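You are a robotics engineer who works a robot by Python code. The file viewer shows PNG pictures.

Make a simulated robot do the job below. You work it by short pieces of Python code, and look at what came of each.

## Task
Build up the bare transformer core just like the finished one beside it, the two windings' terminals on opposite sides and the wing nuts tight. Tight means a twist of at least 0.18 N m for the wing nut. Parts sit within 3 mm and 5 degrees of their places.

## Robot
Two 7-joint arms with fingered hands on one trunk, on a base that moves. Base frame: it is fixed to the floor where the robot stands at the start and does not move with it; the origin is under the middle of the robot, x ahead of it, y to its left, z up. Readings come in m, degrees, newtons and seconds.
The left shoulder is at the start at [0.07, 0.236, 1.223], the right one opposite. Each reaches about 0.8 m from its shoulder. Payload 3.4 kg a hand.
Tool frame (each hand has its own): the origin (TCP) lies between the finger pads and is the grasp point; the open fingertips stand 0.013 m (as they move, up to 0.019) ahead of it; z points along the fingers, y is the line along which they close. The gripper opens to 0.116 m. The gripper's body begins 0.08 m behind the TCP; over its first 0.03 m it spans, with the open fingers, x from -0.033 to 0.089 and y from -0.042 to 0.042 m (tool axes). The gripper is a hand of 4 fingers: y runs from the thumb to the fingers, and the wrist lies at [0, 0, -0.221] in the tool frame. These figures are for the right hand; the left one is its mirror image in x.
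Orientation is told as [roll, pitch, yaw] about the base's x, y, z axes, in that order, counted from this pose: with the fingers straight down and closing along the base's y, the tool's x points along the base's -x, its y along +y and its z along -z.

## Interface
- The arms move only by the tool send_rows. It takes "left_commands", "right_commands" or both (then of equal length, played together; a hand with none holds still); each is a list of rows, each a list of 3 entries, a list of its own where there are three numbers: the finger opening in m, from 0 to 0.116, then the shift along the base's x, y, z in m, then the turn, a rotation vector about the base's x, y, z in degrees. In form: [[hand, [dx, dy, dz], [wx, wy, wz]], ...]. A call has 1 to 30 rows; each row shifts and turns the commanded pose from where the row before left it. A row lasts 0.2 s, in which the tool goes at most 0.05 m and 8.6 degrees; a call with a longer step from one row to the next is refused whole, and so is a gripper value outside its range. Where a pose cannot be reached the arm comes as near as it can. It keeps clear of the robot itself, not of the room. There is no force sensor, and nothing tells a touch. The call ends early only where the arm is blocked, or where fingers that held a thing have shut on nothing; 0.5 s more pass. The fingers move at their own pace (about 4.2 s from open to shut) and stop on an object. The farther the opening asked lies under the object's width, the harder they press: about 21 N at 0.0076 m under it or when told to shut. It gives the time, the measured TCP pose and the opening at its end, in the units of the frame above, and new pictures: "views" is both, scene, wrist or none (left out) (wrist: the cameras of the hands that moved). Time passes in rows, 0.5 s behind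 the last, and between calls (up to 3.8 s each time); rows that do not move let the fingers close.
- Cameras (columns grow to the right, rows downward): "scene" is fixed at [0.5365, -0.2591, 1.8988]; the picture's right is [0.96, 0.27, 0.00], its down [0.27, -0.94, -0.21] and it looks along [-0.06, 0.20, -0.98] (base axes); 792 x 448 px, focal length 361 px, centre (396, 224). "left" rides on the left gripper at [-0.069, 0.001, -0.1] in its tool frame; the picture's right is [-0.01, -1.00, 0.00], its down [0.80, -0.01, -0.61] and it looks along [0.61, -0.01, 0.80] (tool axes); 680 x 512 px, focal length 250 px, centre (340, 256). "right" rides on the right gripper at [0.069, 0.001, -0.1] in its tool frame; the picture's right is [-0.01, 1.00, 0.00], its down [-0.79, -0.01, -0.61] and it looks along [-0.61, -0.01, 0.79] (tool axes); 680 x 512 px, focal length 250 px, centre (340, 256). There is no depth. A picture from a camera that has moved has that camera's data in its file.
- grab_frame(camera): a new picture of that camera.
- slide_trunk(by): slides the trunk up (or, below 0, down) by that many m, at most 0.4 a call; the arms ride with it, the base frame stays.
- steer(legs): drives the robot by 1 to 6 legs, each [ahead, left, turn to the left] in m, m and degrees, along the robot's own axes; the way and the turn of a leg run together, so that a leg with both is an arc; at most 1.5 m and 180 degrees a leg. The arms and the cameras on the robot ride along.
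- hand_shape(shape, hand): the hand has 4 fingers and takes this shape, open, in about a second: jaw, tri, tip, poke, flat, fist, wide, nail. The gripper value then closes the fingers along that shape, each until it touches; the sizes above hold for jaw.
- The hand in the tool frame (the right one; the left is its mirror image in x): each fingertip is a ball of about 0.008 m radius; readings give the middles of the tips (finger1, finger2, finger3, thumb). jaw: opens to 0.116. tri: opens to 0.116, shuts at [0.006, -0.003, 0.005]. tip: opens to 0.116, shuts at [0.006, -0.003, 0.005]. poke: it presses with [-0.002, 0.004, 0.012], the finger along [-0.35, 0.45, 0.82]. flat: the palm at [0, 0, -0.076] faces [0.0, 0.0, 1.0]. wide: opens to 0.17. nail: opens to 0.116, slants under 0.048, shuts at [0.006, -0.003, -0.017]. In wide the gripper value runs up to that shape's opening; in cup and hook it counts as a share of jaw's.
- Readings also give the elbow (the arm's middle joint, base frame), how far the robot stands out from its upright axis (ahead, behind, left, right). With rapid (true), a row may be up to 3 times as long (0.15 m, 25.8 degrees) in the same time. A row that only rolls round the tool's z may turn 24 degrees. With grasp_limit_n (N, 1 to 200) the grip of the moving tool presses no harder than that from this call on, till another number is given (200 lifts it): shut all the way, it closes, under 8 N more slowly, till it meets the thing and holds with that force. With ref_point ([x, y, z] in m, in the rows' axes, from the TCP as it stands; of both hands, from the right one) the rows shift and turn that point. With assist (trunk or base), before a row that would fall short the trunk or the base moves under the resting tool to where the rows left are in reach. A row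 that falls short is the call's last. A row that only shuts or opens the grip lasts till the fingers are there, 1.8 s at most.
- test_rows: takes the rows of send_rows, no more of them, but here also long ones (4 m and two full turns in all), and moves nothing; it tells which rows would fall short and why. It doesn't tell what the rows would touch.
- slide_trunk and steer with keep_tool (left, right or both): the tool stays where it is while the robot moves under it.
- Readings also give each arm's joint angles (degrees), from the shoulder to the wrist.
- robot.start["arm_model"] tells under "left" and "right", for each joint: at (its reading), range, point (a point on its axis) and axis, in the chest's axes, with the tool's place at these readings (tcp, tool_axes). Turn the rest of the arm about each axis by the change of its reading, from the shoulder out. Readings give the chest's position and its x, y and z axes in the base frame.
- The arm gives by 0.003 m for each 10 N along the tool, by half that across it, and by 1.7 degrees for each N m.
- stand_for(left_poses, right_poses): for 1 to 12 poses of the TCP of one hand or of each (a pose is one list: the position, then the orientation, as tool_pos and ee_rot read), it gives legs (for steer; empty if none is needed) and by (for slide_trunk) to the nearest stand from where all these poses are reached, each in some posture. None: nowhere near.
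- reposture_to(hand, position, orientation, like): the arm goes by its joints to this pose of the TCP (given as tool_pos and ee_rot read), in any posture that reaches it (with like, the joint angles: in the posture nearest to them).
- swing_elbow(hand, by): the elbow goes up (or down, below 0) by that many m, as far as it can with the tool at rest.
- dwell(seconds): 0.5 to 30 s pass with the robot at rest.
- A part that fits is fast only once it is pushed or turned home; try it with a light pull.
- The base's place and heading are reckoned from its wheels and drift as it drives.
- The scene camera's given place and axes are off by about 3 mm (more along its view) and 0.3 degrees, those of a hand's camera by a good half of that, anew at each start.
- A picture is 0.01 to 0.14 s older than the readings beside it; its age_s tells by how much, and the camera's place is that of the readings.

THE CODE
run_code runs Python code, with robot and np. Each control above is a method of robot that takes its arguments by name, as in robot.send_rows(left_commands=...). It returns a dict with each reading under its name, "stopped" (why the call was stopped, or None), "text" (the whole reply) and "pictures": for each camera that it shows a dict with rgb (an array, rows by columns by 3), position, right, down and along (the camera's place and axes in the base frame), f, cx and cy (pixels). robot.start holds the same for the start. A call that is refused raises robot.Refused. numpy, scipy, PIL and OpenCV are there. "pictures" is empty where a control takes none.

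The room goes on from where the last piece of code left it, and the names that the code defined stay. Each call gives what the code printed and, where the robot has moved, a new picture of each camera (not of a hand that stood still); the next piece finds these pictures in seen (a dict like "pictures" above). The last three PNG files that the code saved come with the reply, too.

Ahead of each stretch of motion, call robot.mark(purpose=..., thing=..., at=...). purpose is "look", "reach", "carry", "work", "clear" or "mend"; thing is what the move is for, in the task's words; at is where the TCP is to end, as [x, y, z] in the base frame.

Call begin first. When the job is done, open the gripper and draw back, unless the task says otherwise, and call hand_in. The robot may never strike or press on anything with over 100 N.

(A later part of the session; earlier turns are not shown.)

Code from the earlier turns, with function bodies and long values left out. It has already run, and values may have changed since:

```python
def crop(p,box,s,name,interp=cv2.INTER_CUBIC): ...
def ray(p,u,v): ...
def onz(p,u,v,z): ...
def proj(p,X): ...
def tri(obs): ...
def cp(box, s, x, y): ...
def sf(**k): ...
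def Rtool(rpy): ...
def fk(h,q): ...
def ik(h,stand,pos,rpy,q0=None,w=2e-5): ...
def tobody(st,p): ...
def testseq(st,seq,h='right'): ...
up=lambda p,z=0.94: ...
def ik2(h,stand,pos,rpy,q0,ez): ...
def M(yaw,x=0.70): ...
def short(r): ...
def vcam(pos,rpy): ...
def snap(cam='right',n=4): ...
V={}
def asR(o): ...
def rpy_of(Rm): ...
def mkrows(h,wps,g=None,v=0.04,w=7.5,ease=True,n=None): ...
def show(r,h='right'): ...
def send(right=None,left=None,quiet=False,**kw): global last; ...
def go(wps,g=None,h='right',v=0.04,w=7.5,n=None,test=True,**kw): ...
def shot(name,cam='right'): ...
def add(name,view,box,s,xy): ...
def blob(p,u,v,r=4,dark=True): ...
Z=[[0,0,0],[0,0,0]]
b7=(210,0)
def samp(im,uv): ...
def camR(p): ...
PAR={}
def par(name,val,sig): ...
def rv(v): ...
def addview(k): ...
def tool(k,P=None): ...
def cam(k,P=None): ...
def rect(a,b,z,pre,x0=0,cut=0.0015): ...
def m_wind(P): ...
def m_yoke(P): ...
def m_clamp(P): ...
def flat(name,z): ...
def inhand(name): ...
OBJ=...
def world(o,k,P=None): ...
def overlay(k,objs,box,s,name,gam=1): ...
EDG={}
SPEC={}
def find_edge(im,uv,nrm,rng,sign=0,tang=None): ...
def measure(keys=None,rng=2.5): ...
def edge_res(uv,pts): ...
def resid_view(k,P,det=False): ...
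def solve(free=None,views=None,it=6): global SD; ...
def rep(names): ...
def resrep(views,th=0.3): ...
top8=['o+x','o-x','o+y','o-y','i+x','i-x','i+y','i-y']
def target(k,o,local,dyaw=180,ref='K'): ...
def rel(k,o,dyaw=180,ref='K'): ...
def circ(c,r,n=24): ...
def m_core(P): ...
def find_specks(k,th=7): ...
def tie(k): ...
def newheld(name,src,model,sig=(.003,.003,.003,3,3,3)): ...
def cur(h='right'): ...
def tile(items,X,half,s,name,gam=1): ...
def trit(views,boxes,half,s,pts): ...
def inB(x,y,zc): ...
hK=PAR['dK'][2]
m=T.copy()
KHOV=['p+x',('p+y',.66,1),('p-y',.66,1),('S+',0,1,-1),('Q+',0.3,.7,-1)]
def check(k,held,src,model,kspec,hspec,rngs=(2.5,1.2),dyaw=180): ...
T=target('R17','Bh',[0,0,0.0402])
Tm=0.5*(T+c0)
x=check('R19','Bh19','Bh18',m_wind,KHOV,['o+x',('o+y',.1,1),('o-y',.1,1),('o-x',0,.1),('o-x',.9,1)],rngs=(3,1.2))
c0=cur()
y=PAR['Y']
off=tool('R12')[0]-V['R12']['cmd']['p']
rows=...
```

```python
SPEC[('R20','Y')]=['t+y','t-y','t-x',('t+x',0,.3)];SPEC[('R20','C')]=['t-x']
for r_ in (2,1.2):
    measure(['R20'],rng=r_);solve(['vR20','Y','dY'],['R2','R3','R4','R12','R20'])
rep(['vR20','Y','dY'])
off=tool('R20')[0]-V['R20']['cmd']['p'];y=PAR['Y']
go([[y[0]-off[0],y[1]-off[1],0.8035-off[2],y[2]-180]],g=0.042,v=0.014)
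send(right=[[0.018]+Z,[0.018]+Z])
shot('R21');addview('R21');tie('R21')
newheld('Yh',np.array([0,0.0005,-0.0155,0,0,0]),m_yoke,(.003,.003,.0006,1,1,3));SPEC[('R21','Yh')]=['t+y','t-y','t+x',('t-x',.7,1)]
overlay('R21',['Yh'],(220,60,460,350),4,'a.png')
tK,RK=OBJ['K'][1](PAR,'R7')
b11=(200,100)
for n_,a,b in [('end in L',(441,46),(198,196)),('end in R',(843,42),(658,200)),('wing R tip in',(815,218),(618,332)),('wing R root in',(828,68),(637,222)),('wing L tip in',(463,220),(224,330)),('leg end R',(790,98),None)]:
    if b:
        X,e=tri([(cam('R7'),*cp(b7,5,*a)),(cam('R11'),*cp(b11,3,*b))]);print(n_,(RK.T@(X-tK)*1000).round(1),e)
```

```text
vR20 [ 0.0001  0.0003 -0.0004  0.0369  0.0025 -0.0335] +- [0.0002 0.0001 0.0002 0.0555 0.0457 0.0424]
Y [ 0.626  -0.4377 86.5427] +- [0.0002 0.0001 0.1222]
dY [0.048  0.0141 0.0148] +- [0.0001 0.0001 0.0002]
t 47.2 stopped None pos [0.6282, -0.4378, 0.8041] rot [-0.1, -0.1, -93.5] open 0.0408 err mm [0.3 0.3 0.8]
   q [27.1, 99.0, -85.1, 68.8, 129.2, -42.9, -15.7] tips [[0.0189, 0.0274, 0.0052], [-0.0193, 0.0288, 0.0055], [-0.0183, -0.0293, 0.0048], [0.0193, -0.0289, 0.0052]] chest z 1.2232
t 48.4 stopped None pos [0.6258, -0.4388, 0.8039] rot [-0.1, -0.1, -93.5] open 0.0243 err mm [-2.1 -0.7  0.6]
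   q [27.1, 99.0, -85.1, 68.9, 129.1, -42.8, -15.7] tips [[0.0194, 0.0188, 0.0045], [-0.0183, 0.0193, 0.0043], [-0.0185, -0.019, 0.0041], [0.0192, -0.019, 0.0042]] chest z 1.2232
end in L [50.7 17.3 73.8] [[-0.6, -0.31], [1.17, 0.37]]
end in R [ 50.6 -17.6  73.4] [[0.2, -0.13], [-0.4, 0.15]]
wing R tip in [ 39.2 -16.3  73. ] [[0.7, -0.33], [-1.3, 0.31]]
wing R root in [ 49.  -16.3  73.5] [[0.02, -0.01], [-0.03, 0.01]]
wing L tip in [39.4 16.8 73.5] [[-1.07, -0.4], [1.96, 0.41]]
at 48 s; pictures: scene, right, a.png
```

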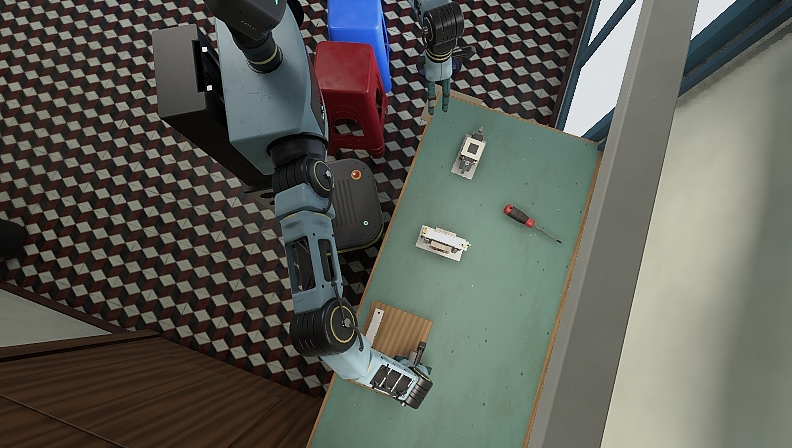

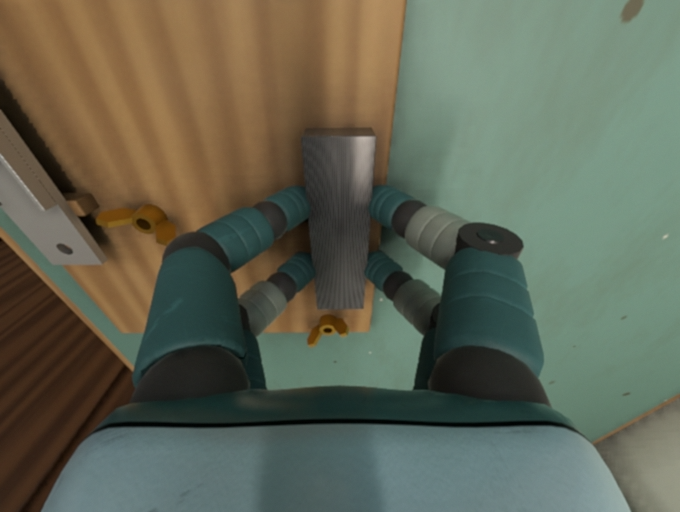

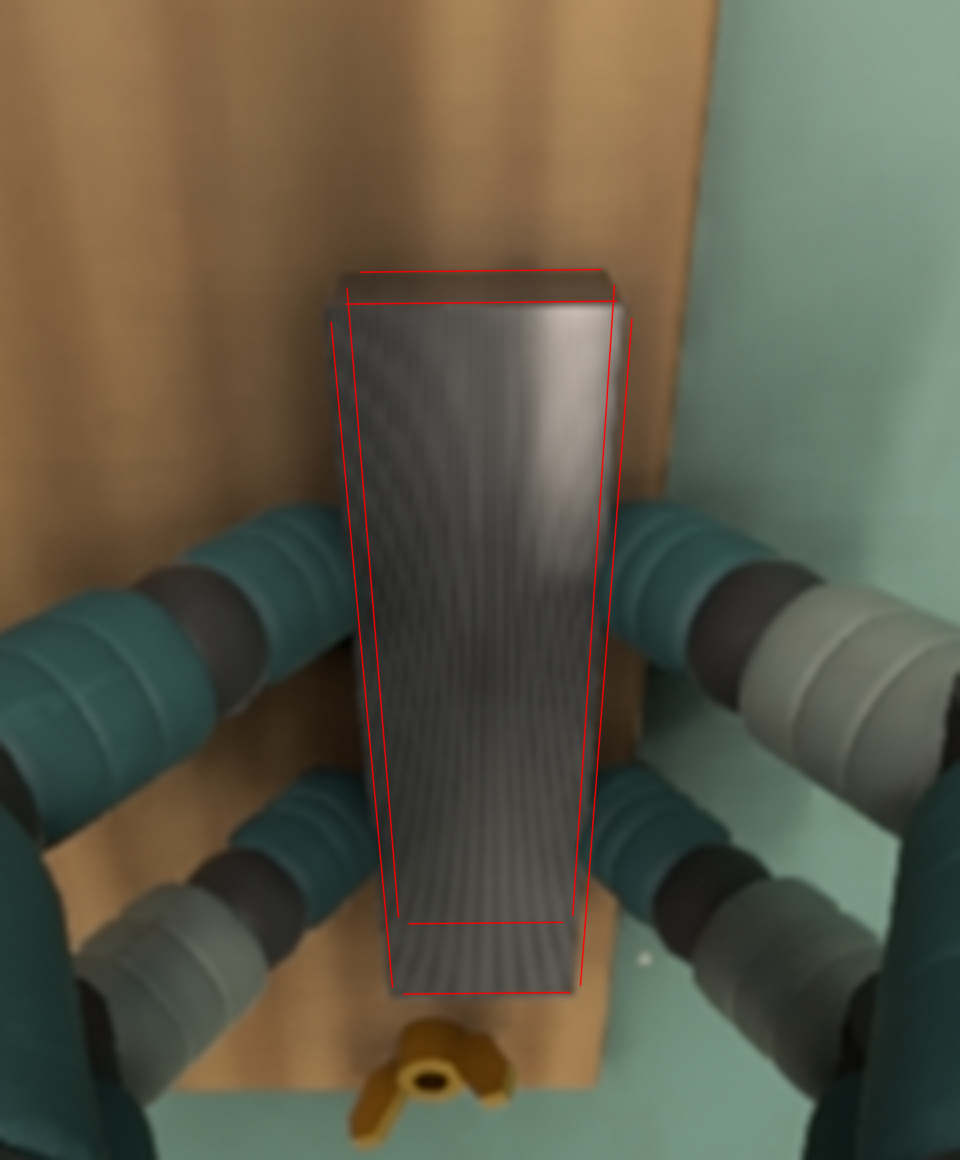

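```python
for r_ in (2.5,1.2):
    measure(['R21'],rng=r_);solve(['Yh'],['R21'])
rep(['Yh'])
robot.mark(purpose='carry',thing='yoke',at=[0.638,0.245,0.863])
T=target('R16','Yh',[0,0,0.079]);print(T);c0=cur()
m=T.copy();m[1]-=0.003;m[0]-=0.0004;m[2]+=0.026
go([[c0[0],c0[1],0.835,c0[5]],[0.655,-0.33,0.915,-94],[0.685,-0.08,0.935,-95],[0.640,0.17,0.918,T[5]],m,T],v=0.042)
x=check('R22','Yh22','Yh',m_yoke,KHOV,['t+y','t-y','t+x','t-x'])
overlay('R22',['K','Yh22'],(220,30,460,370),3,'a.png');crop(V['R22'],(220,30,460,370),3,'b.png')
```

```text
Yh [ 0.0006 -0.0002 -0.0157  0.2093 -0.4741  0.1285] +- [0.0002 0.0002 0.0003 0.7142 0.3053 0.1523]
[  0.6397   0.2451   0.8774  -0.1385   0.5554 -97.2018]
t 53.5 stopped None pos [0.6393, 0.2454, 0.8776] rot [-0.2, 0.4, -97.1] open 0.0249 err mm [-0.4  0.3  0.2]
   q [54.1, 16.6, -57.2, 74.1, 51.2, -97.1, 79.9] tips [[0.0194, 0.0188, 0.0045], [-0.0183, 0.0193, 0.0043], [-0.0185, -0.019, 0.0041], [0.0192, -0.019, 0.0042]] chest z 1.2226
vR22 [ 0.0003  0.0014 -0.0005  0.0566  0.0071 -0.0131] +- [0.     0.     0.0001 0.0302 0.0274 0.0173]
Yh22 [ 0.0007 -0.0004 -0.0155 -0.6075 -0.3114 -0.0732] +- [0.0002 0.0002 0.0004 0.9265 0.3644 0.145 ]
R22 [('K:p+x', -0.16)]
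R22 Yh22 in core frame mm [ 0.69 -0.   78.76] deg [ 0.79 -0.19 -0.2 ]
at 54 s; pictures: scene, right, a.png, b.png
```

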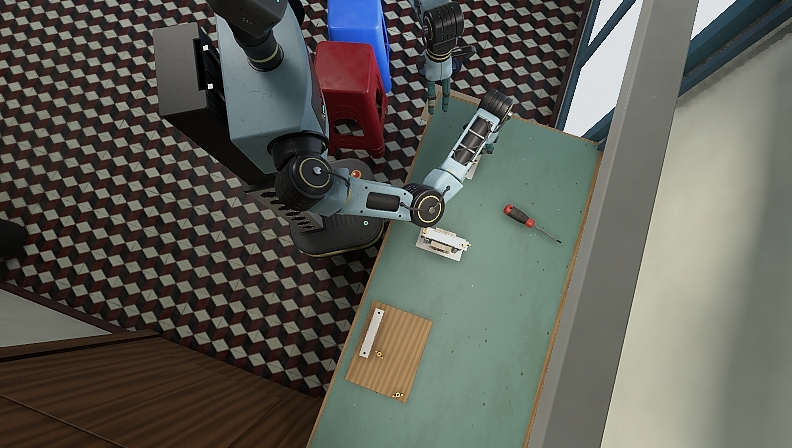

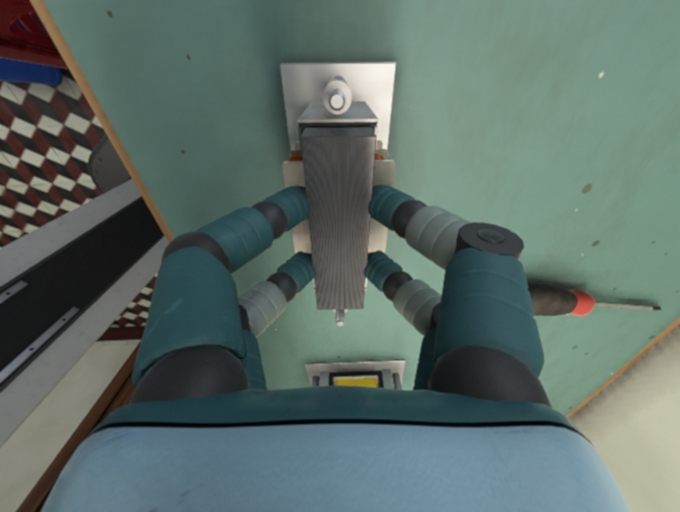

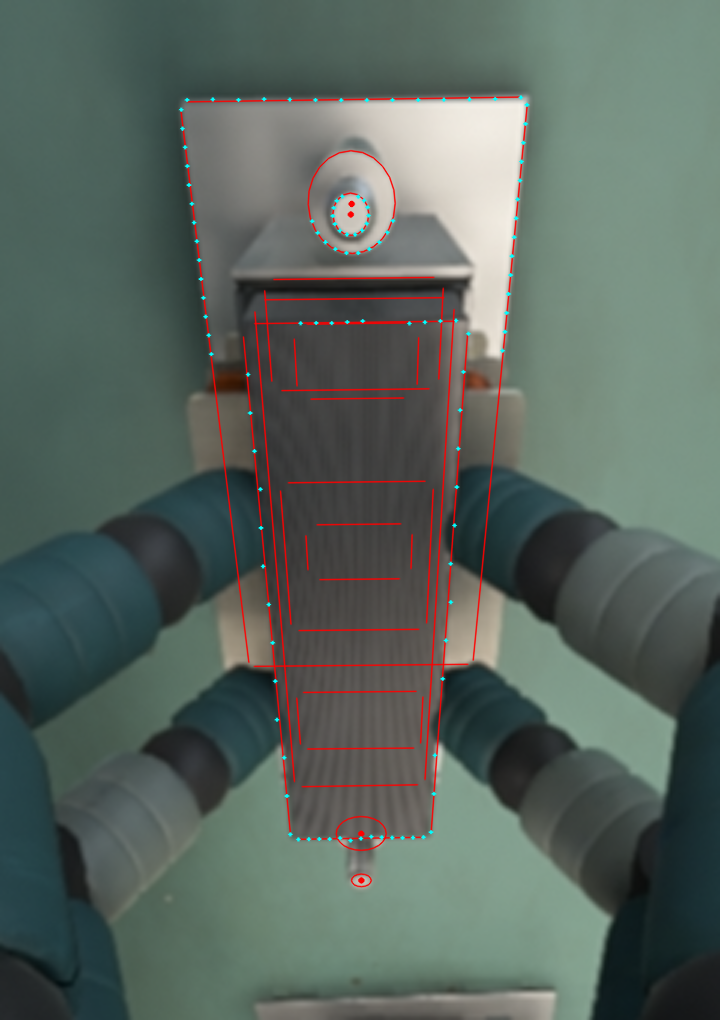

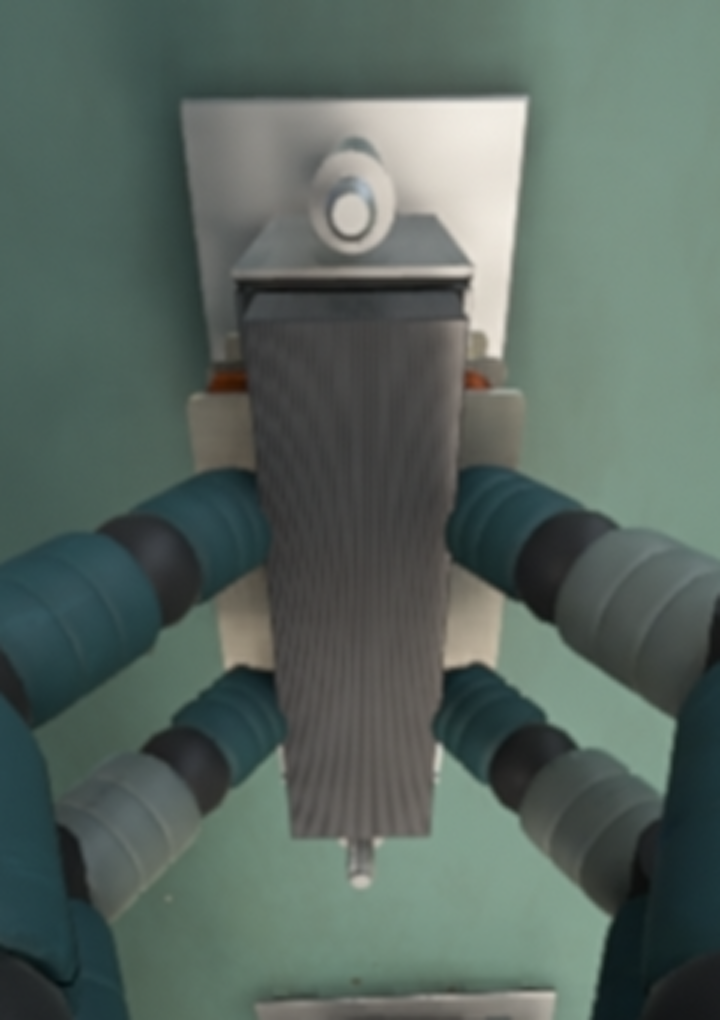

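```python
c0=cur();T=c0.copy();T[:3]+=RK@np.array([-0.0007,0,0.0652-x[2]]);m=T.copy();m[2]+=0.009
go([m,T],v=0.004)
x=check('R23','Yh23','Yh22',m_yoke,KHOV,['t+y','t-y','t+x','t-x'])
crop(V['R23'],(220,30,460,390),3,'b.png')
```

```text
t 54.9 stopped None pos [0.6388, 0.245, 0.8635] rot [-0.2, 0.4, -97.1] open 0.0248 err mm [-0.9  0.5 -0.4]
   q [53.1, 16.5, -57.6, 73.2, 50.5, -95.5, 79.4] tips [[0.0194, 0.0188, 0.0045], [-0.0183, 0.0193, 0.0043], [-0.0185, -0.019, 0.0041], [0.0192, -0.019, 0.0042]] chest z 1.2226
vR23 [-0.0002  0.      0.0003  0.0098 -0.0267 -0.0699] +- [0.     0.     0.0001 0.0282 0.0262 0.0175]
Yh23 [ 0.0008 -0.0003 -0.0156  0.2546 -0.997  -0.1303] +- [0.0002 0.0002 0.0004 0.9722 0.3264 0.1475]
R23 [('K:p+x', -0.22)]
R23 Yh23 in core frame mm [-0.85 -0.03 65.31] deg [-0.09  0.51 -0.25]
at 55 s; pictures: scene, right, b.png
```

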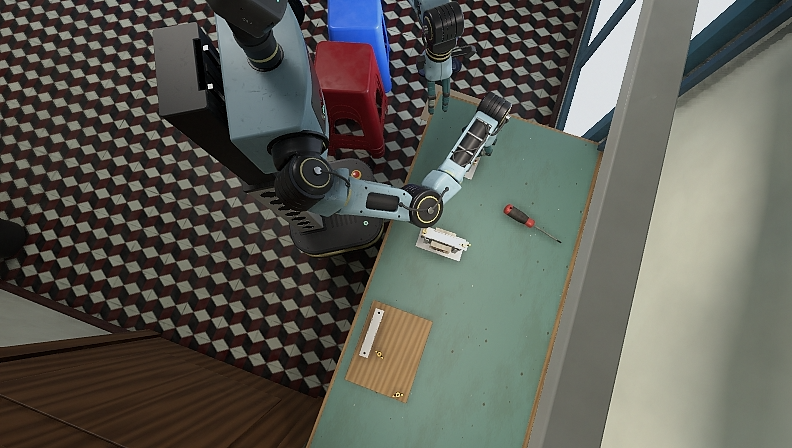

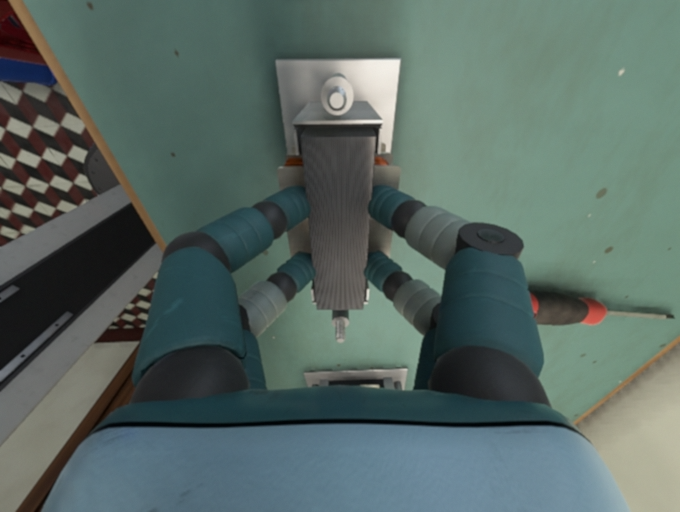

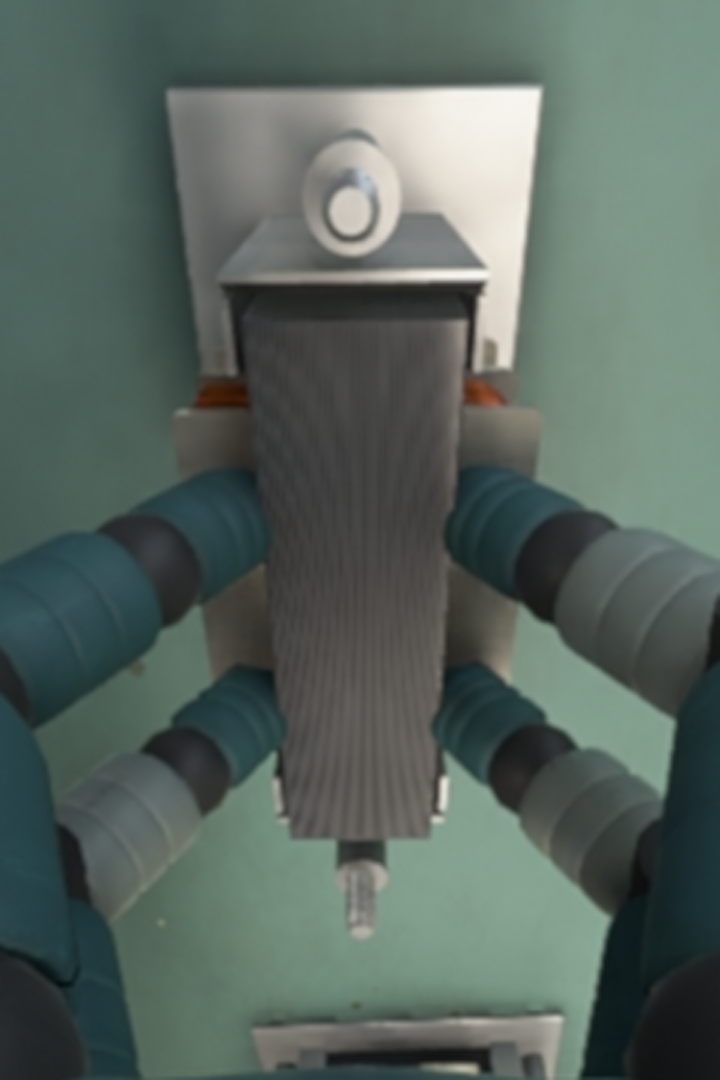

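```python
robot.mark(purpose='clear',thing='yoke',at=[0.639,0.245,0.90])
send(right=[[0.018,(RK@[0.0004,0,-0.0006]).tolist(),[0,0,0]],[0.044]+Z])
x=check('R24','Yh24','Yh22',m_yoke,KHOV,['t+y','t-y','t+x','t-x'])
robot.mark(purpose='reach',thing='clamp bar',at=[0.493,-0.3726,0.808])
c0=cur();y=PAR['C'];off=np.array([-0.0015,0.0005,0])
go([[c0[0],c0[1],0.892,c0[5]],[0.645,0.19,0.92,-97],[0.675,-0.07,0.93,-96],[0.575,-0.29,0.885,-94],[y[0]-off[0],y[1]-off[1],0.84,y[2]-180]],v=0.045)
shot('R25');addview('R25');tie('R25');overlay('R25',['C'],(200,40,560,360),3,'a.png')
tC,RC=OBJ['C'][1](PAR,'R25')
bx=tile(['R13','R21'],tC+RC@[-0.04,-0.005,0.003],64,6,'b.png');print(bx)
```

```text
t 56.1 stopped None pos [0.6387, 0.2453, 0.8638] rot [-0.2, 0.5, -97.1] open 0.044 err mm [-1.   0.5  0.5]
   q [53.1, 16.4, -57.6, 73.1, 50.5, -95.5, 79.4] tips [[0.0199, 0.0299, 0.0036], [-0.0187, 0.0301, 0.0043], [-0.0195, -0.0299, 0.0035], [0.0189, -0.0302, 0.0042]] chest z 1.2226
vR24 [-0.0003 -0.      0.0003 -0.0188 -0.0323 -0.0681] +- [0.     0.     0.0001 0.0284 0.0262 0.0175]
Yh24 [ 0.0009 -0.0003 -0.0157  0.0448 -1.0467 -0.0597] +- [0.0002 0.0002 0.0004 0.9545 0.3311 0.1462]
R24 [('K:p+x', -0.01)]
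R24 Yh24 in core frame mm [-0.64  0.2  65.44] deg [ 0.11  0.52 -0.18]
t 60.7 stopped None pos [0.4939, -0.3736, 0.8405] rot [0.0, 0.0, -93.9] open 0.0443 err mm [-0.6 -0.5  0.5]
   q [29.2, 123.9, -97.5, 112.0, 111.6, -24.7, 3.8] tips [[0.0199, 0.0299, 0.0036], [-0.0187, 0.0301, 0.0043], [-0.0195, -0.0299, 0.0035], [0.0189, -0.0302, 0.0042]] chest z 1.2223
[(478, 16), (-21, 149)]
at 61 s; pictures: scene, right, a.png, b.png
```

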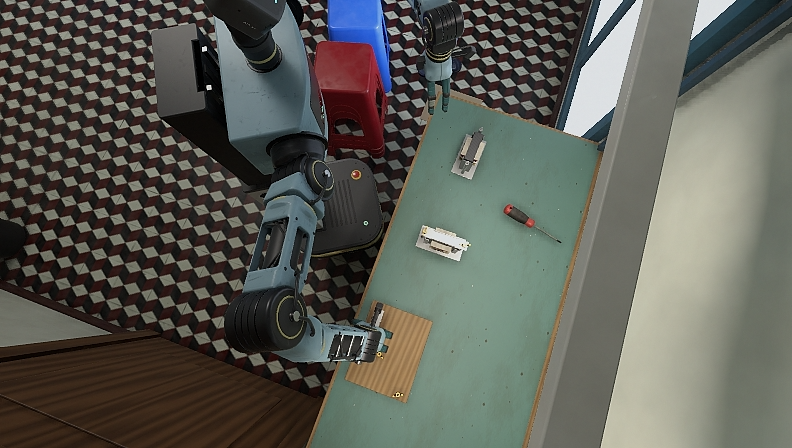

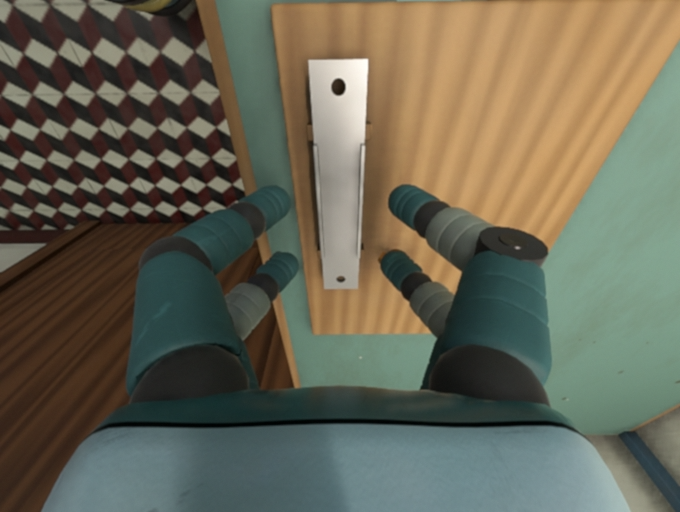

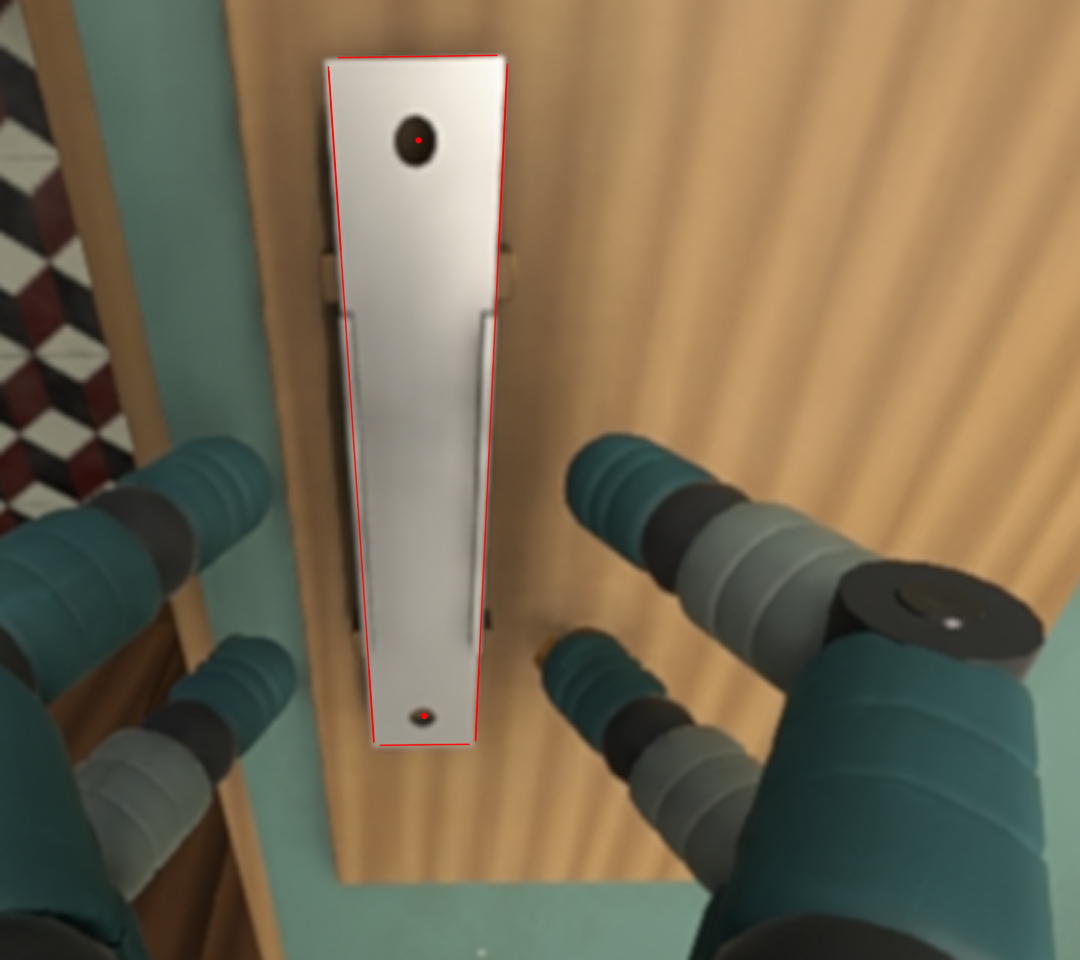

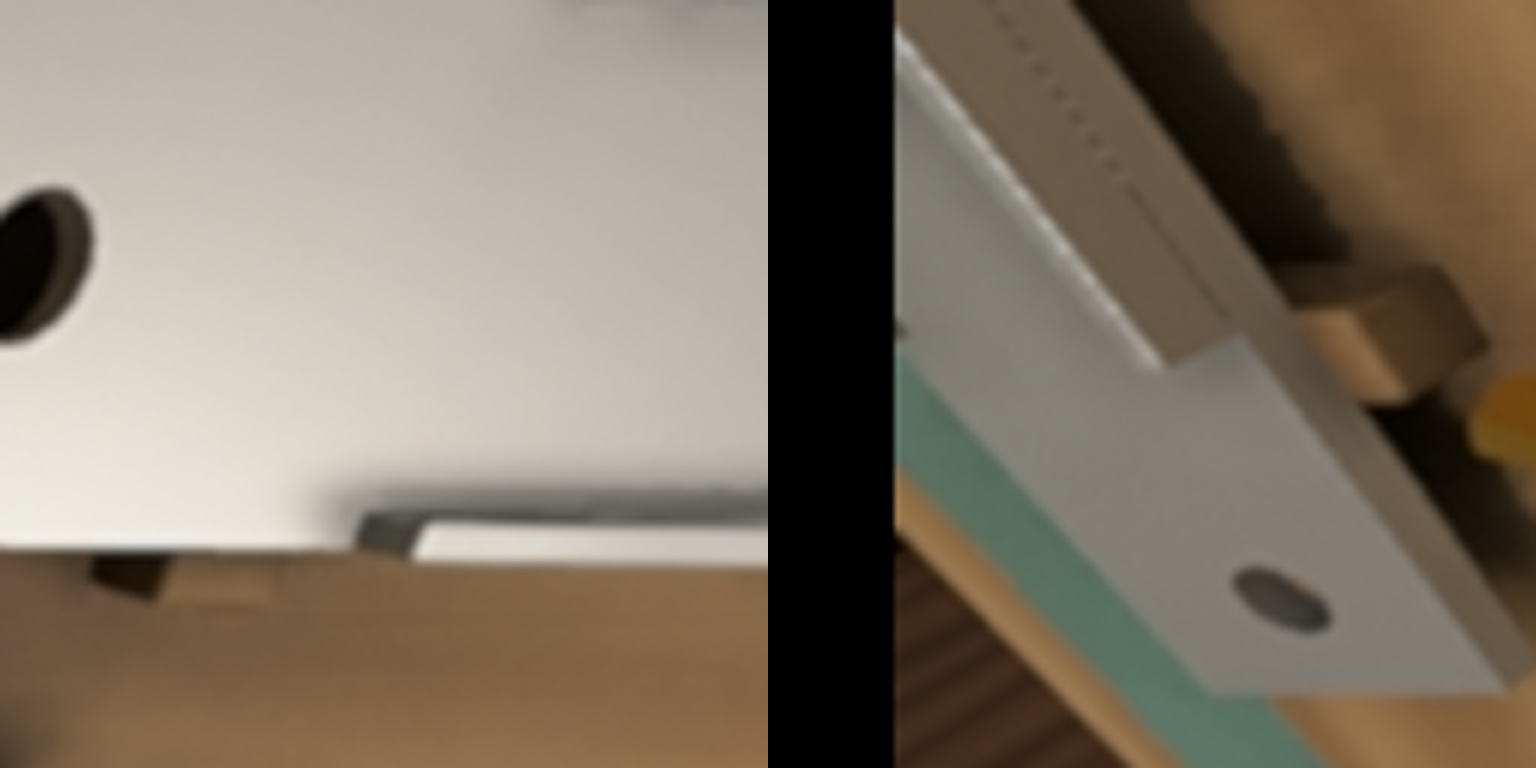

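```python
for p in ([(410,560),(1166,368)],[(357,550),(1240,338)],[(160,604),(1397,403)]):
    X,e=trit(['R13','R21'],bx,64,6,p);print((RC.T@(X-tC)*1000).round(1),e)
par('dH',[.0033],.001);m_clamp0=m_clamp
def m_clamp(P):
    m=m_clamp0(P)
    for s in '+-': m['H'+s]=circ(m['h'+s],P['dH'][0],16)
    return m
OBJ['C']=(m_clamp,OBJ['C'][1])
CSP=['t+x','t-x','e++','e+-','e-+','e--',('H+',0,1,1),('H-',0,1,1)]
SPEC[('R25','C')]=CSP;SPEC[('R13','C')]=['t-x','e--','e-+',('H-',0,1,1)];SPEC[('R12','C')]+=[('H-',0,1,1)];tie('R13')
for r_ in (2,1.2):
    measure([('R25','C'),('R13','C'),('R12','C')],rng=r_);solve(['vR25','vR13','C','dC','dH'],['R2','R3','R4','R12','R13','R25'])
rep(['vR25','C','dC','dH']);resrep(['R25','R13'])
off=tool('R25')[0]-V['R25']['cmd']['p'];y=PAR['C']
go([[y[0]-off[0],y[1]-off[1],PAR['zc'][0]+0.0025+0.0043-off[2],y[2]-180]],g=0.040,v=0.014)
send(right=[[0.017]+Z,[0.017]+Z])
shot('R26');addview('R26');tie('R26')
newheld('Ch',np.array([0,0.0,-0.007,0,0,0]),m_clamp,(.003,.003,.001,1,1,3));SPEC[('R26','Ch')]=CSP
for r_ in (3,1.2):
    measure(['R26'],rng=r_);solve(['Ch'],['R26'])
rep(['Ch']);resrep(['R26']);overlay('R26',['Ch'],(220,30,460,350),4,'a.png')
```

```text
[-36.8 -12.6   7. ] [[1.37, -0.67], [1.29, 0.36]]
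[-36.9 -12.9   1.9] [[0.29, -0.15], [0.27, 0.08]]
[-44.7 -16.3  -2.4] [[0.97, -0.54], [0.91, 0.32]]
vR25 [ 0.0004  0.0001 -0.0004  0.0031 -0.0143 -0.0043] +- [0.0001 0.0001 0.0002 0.0559 0.0593 0.0362]
C [ 0.493  -0.3726 86.1719] +- [0.     0.     0.0214]
dC [0.0703 0.0132 0.0601] +- [0. 0. 0.]
dH [0.0033] +- [0.]
R25 [('sp41:', [0.1, 0.7])]
R13 [('sp41:', [-0.8, 0.1])]
t 62.0 stopped None pos [0.4937, -0.3725, 0.8082] rot [0.0, 0.0, -93.9] open 0.0404 err mm [-1.   0.2  0.6]
   q [28.0, 117.5, -99.3, 108.1, 109.8, -20.9, 6.3] tips [[0.019, 0.0287, 0.0053], [-0.0195, 0.0282, 0.0051], [-0.0197, -0.0282, 0.0047], [0.0194, -0.0279, 0.0054]] chest z 1.2223
t 63.4 stopped None pos [0.4934, -0.3722, 0.8082] rot [0.0, -0.1, -93.9] open 0.0232 err mm [-1.3  0.5  0.6]
   q [27.8, 117.5, -99.2, 108.2, 109.6, -20.8, 6.5] tips [[0.0184, 0.0182, 0.0033], [-0.019, 0.0181, 0.0041], [-0.0188, -0.0183, 0.0046], [0.0192, -0.0183, 0.0035]] chest z 1.2222
Ch [ 0.0003 -0.0001 -0.0063 -0.0877  0.2365 -0.3802] +- [0.     0.     0.0002 0.7227 0.1559 0.0401]
R26 []
at 63 s; pictures: scene, right, a.png
```

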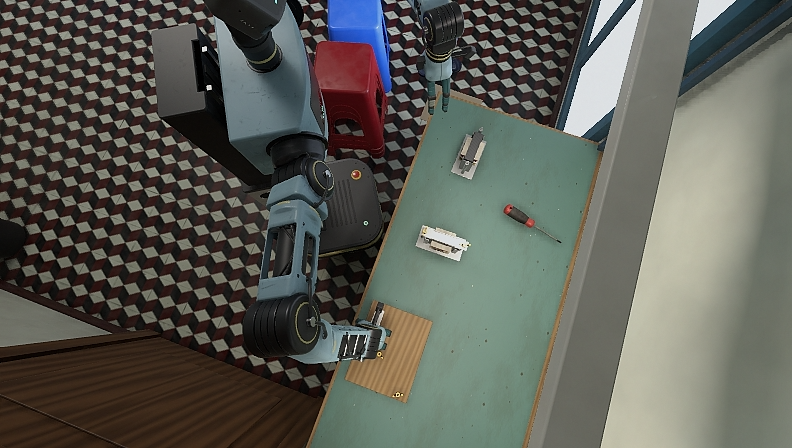

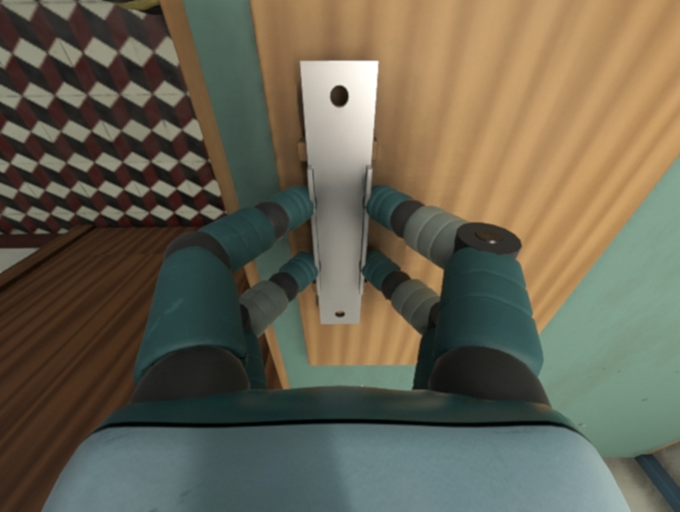

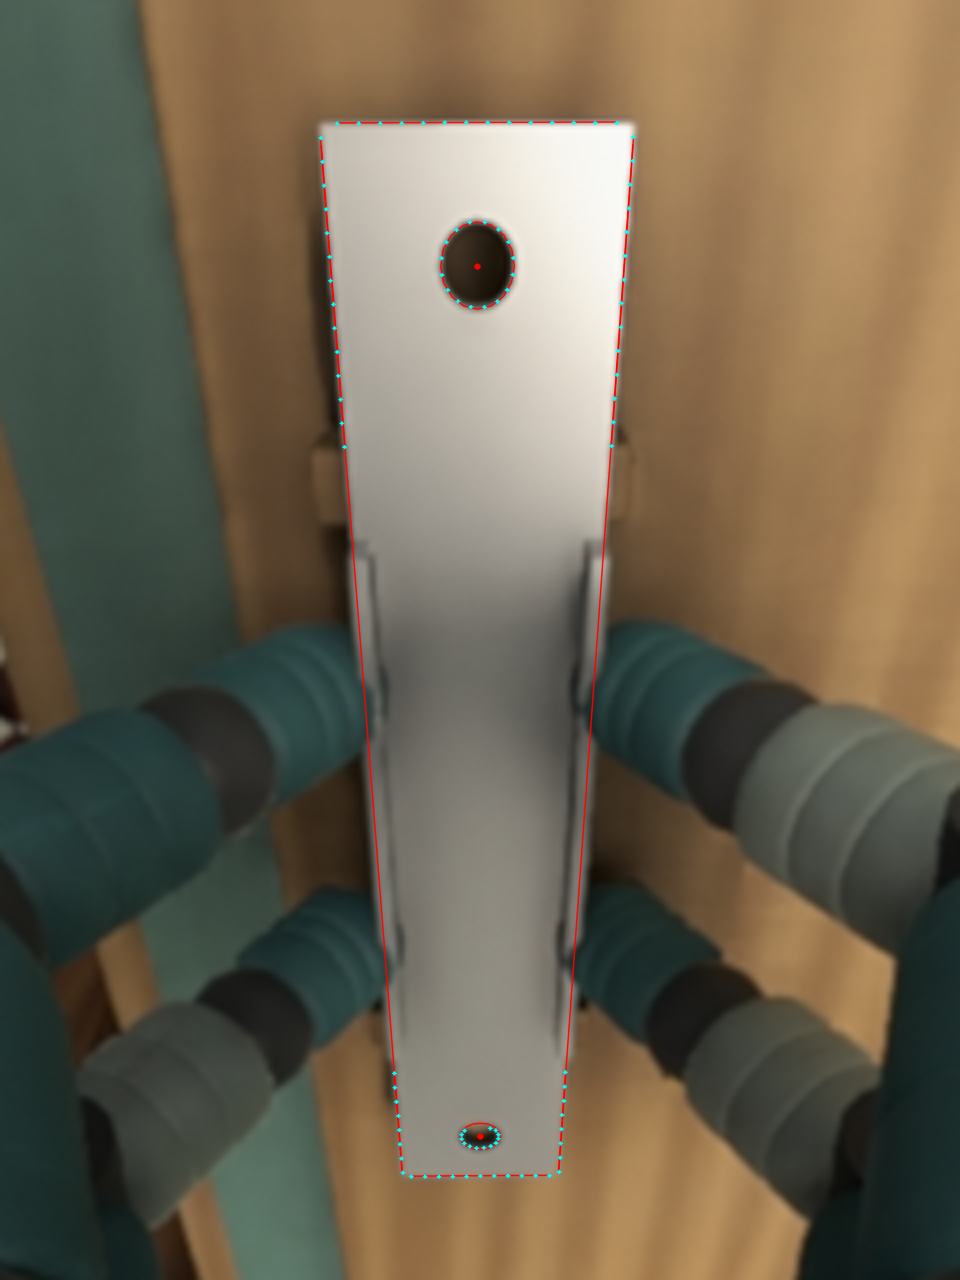

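```python
robot.mark(purpose='carry',thing='clamp bar',at=[0.638,0.245,0.875])
T=target('R23','Ch',[0,0,0.1015]);print(T);c0=cur()
m=T.copy();m[1]-=0.004;m[0]-=0.0004;m[2]+=0.016
go([[c0[0],c0[1],0.84,c0[5]],[0.575,-0.28,0.915,-94],[0.675,-0.07,0.935,-95],[0.642,0.16,0.92,T[5]],m,T],v=0.042)
shot('R27');addview('R27');overlay('R27',['K','Ch'],(220,30,460,370),3,'a.png');crop(V['R27'],(220,30,460,370),3,'b.png')
V['L4']=snap('left');crop(V['L4'],(440,0,630,95),7,'c.png')
```

```text
[  0.6395   0.245    0.8908   0.1146  -0.1655 -96.6986]
t 68.5 stopped None pos [0.6384, 0.2462, 0.8924] rot [0.0, -0.4, -96.8] open 0.0233 err mm [-1.1  1.2  1.6]
   q [55.5, 16.4, -56.7, 74.9, 51.8, -99.7, 80.1] tips [[0.0184, 0.0182, 0.0033], [-0.019, 0.0181, 0.0041], [-0.0188, -0.0183, 0.0046], [0.0192, -0.0183, 0.0035]] chest z 1.222
at 69 s; pictures: scene, right, a.png, b.png, c.png
```

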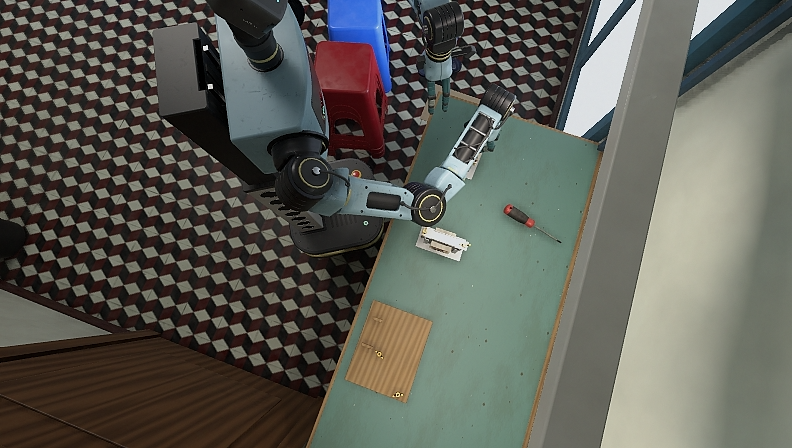

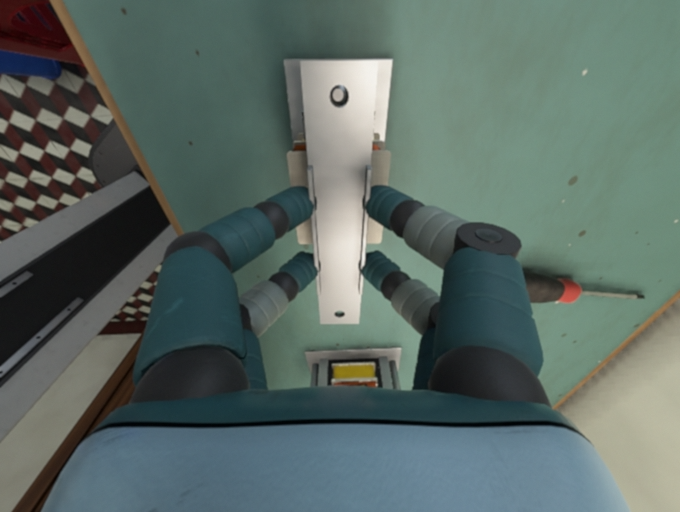

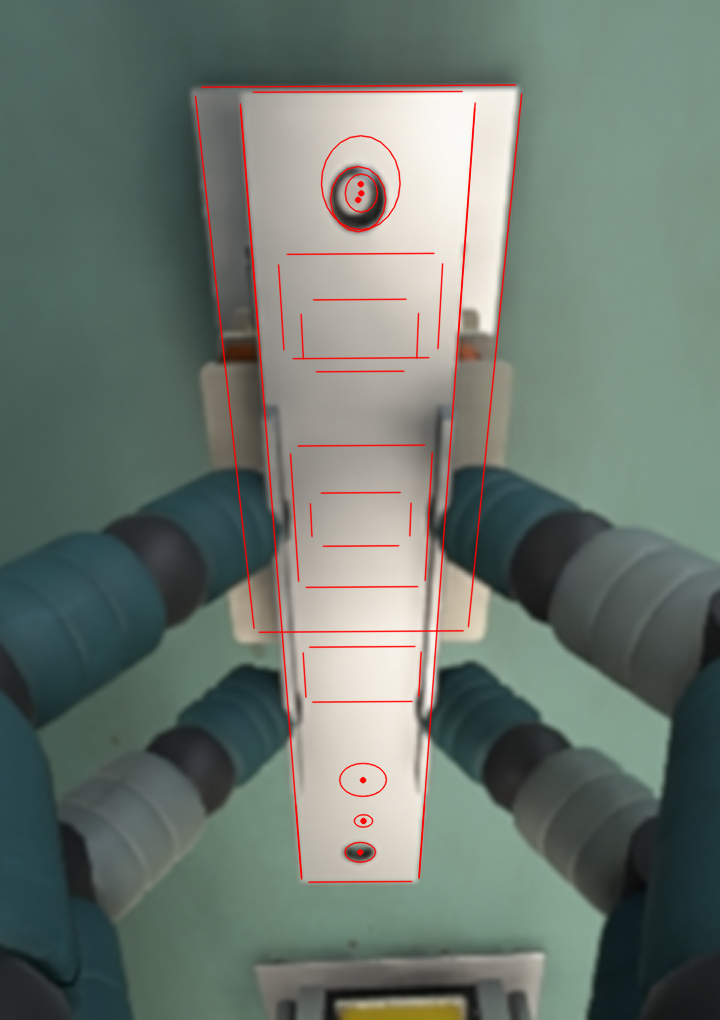

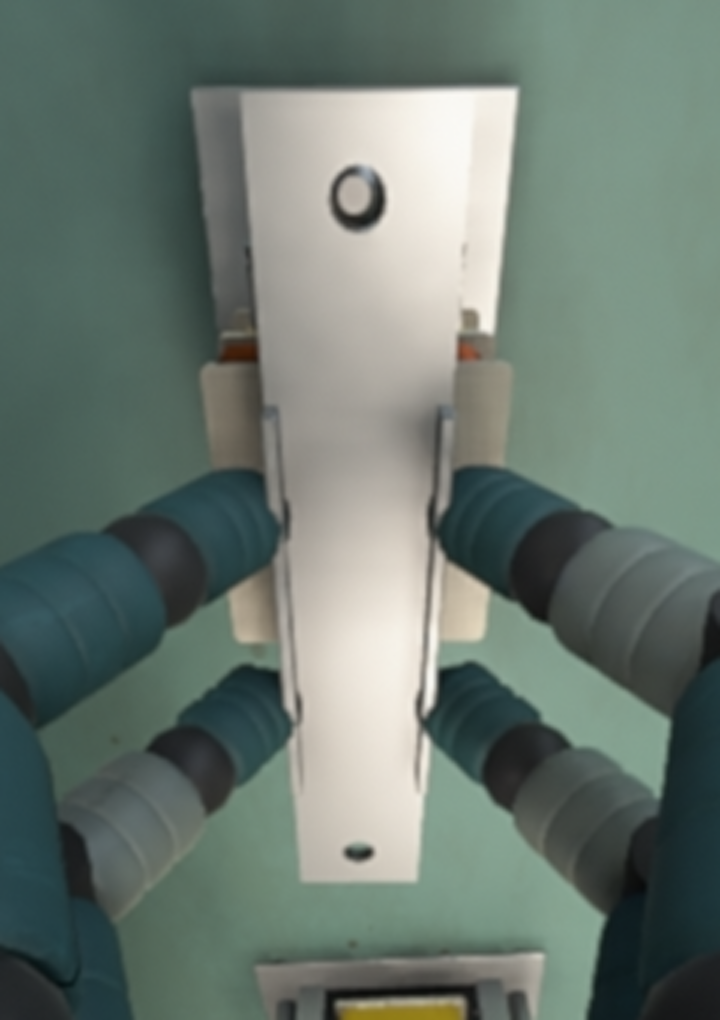

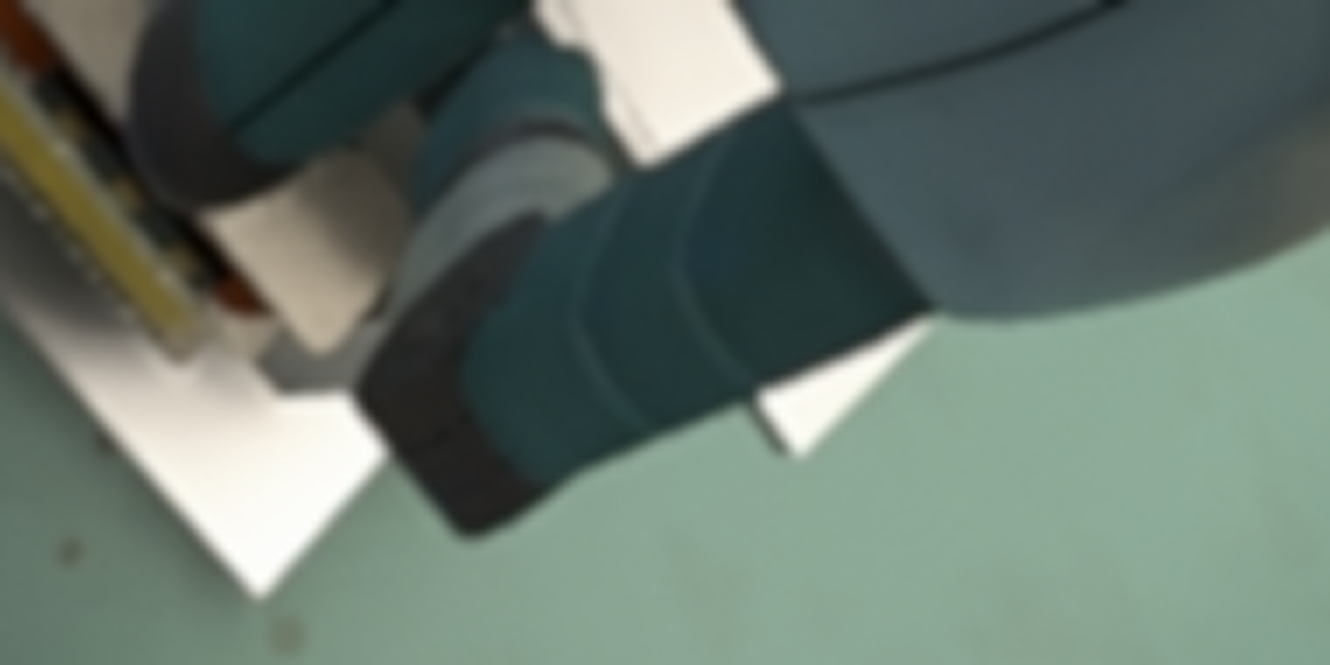

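```python
tie('R27');KC=['p+x',('p+y',.66,1),('p-y',.66,1),('S+',0,1,-1)]
SPEC[('R27','K')]=KC;SPEC[('R27','Ch')]=['t+x','e++','e+-','e--',('H-',0,1,1)]
for r_ in (2.5,1.2):
    measure(['R27'],rng=r_);solve(['vR27','Ch'],['R26','R27'])
rep(['vR27','Ch']);resrep(['R27']);rel('R27','Ch')
def holes(k,o):
    W=world(o,k);Wk=world('K',k);print('hole-stud mm',(RK.T@(W['h-']-Wk['s+'])*1000).round(2),(RK.T@(W['h+']-Wk['s-'])*1000).round(2))
holes('R27','Ch')
T1=target('R27','Ch',[0,0,0.0995]);T2=target('R27','Ch',[0,0,0.093]);print(cur(),T1)
assert np.abs(T1[:2]-cur()[:2]).max()<0.002
go([T1,T2],v=0.003)
x=check('R28','Ch28','Ch',m_clamp,[('p+x',0,.1),('p+x',.9,1)]+KC[1:],['t+x','e++','e+-','e--',('H-',0,1,1)]);holes('R28','Ch28')
crop(V['R28'],(220,30,460,370),3,'b.png')
```

```text
vR27 [ 0.0009  0.0002  0.0001  0.086   0.0099 -0.0136] +- [0.0001 0.0001 0.0001 0.0337 0.0311 0.0192]
Ch [ 0.0003 -0.0002 -0.0063 -0.0539  0.1911 -0.4324] +- [0.     0.     0.0002 0.5998 0.1283 0.0324]
R27 [('K:p+x', -0.12), ('sp16:', [-0.7, 0.6])]
R27 Ch in core frame mm [  0.38  -0.16 102.79] deg [ 0.06  0.09 -0.23]
hole-stud mm [ 0.38 -0.4   8.89] [0.38 0.09 9.08]
[  0.6395   0.245    0.8908   0.1146  -0.1655 -96.6986] [  0.6392   0.2446   0.8875   0.1734  -0.0764 -96.4697]
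t 70.1 stopped None pos [0.638, 0.245, 0.8822] rot [0.3, -0.3, -96.4] open 0.0233 err mm [-1.2  0.4  1.2]
   q [54.6, 16.5, -57.2, 74.6, 51.0, -98.3, 79.5] tips [[0.0184, 0.0182, 0.0033], [-0.019, 0.0181, 0.0041], [-0.0188, -0.0183, 0.0046], [0.0192, -0.0183, 0.0035]] chest z 1.222
vR28 [-0.      0.001  -0.0001  0.0827  0.009  -0.0197] +- [0.0001 0.0001 0.0001 0.0319 0.0296 0.0188]
Ch28 [ 0.0001 -0.0002 -0.0057  0.0902  0.5954 -0.5346] +- [0.0001 0.0001 0.0004 1.0402 0.2956 0.0549]
R28 [('Ch28:H-', 0.35)]
R28 Ch28 in core frame mm [ 0.05 -0.45 93.05] deg [-0.41 -0.47  0.15]
hole-stud mm [ 0.05 -0.3  -0.27] [ 0.05 -0.61 -1.25]
at 70 s; pictures: scene, right, b.png
```

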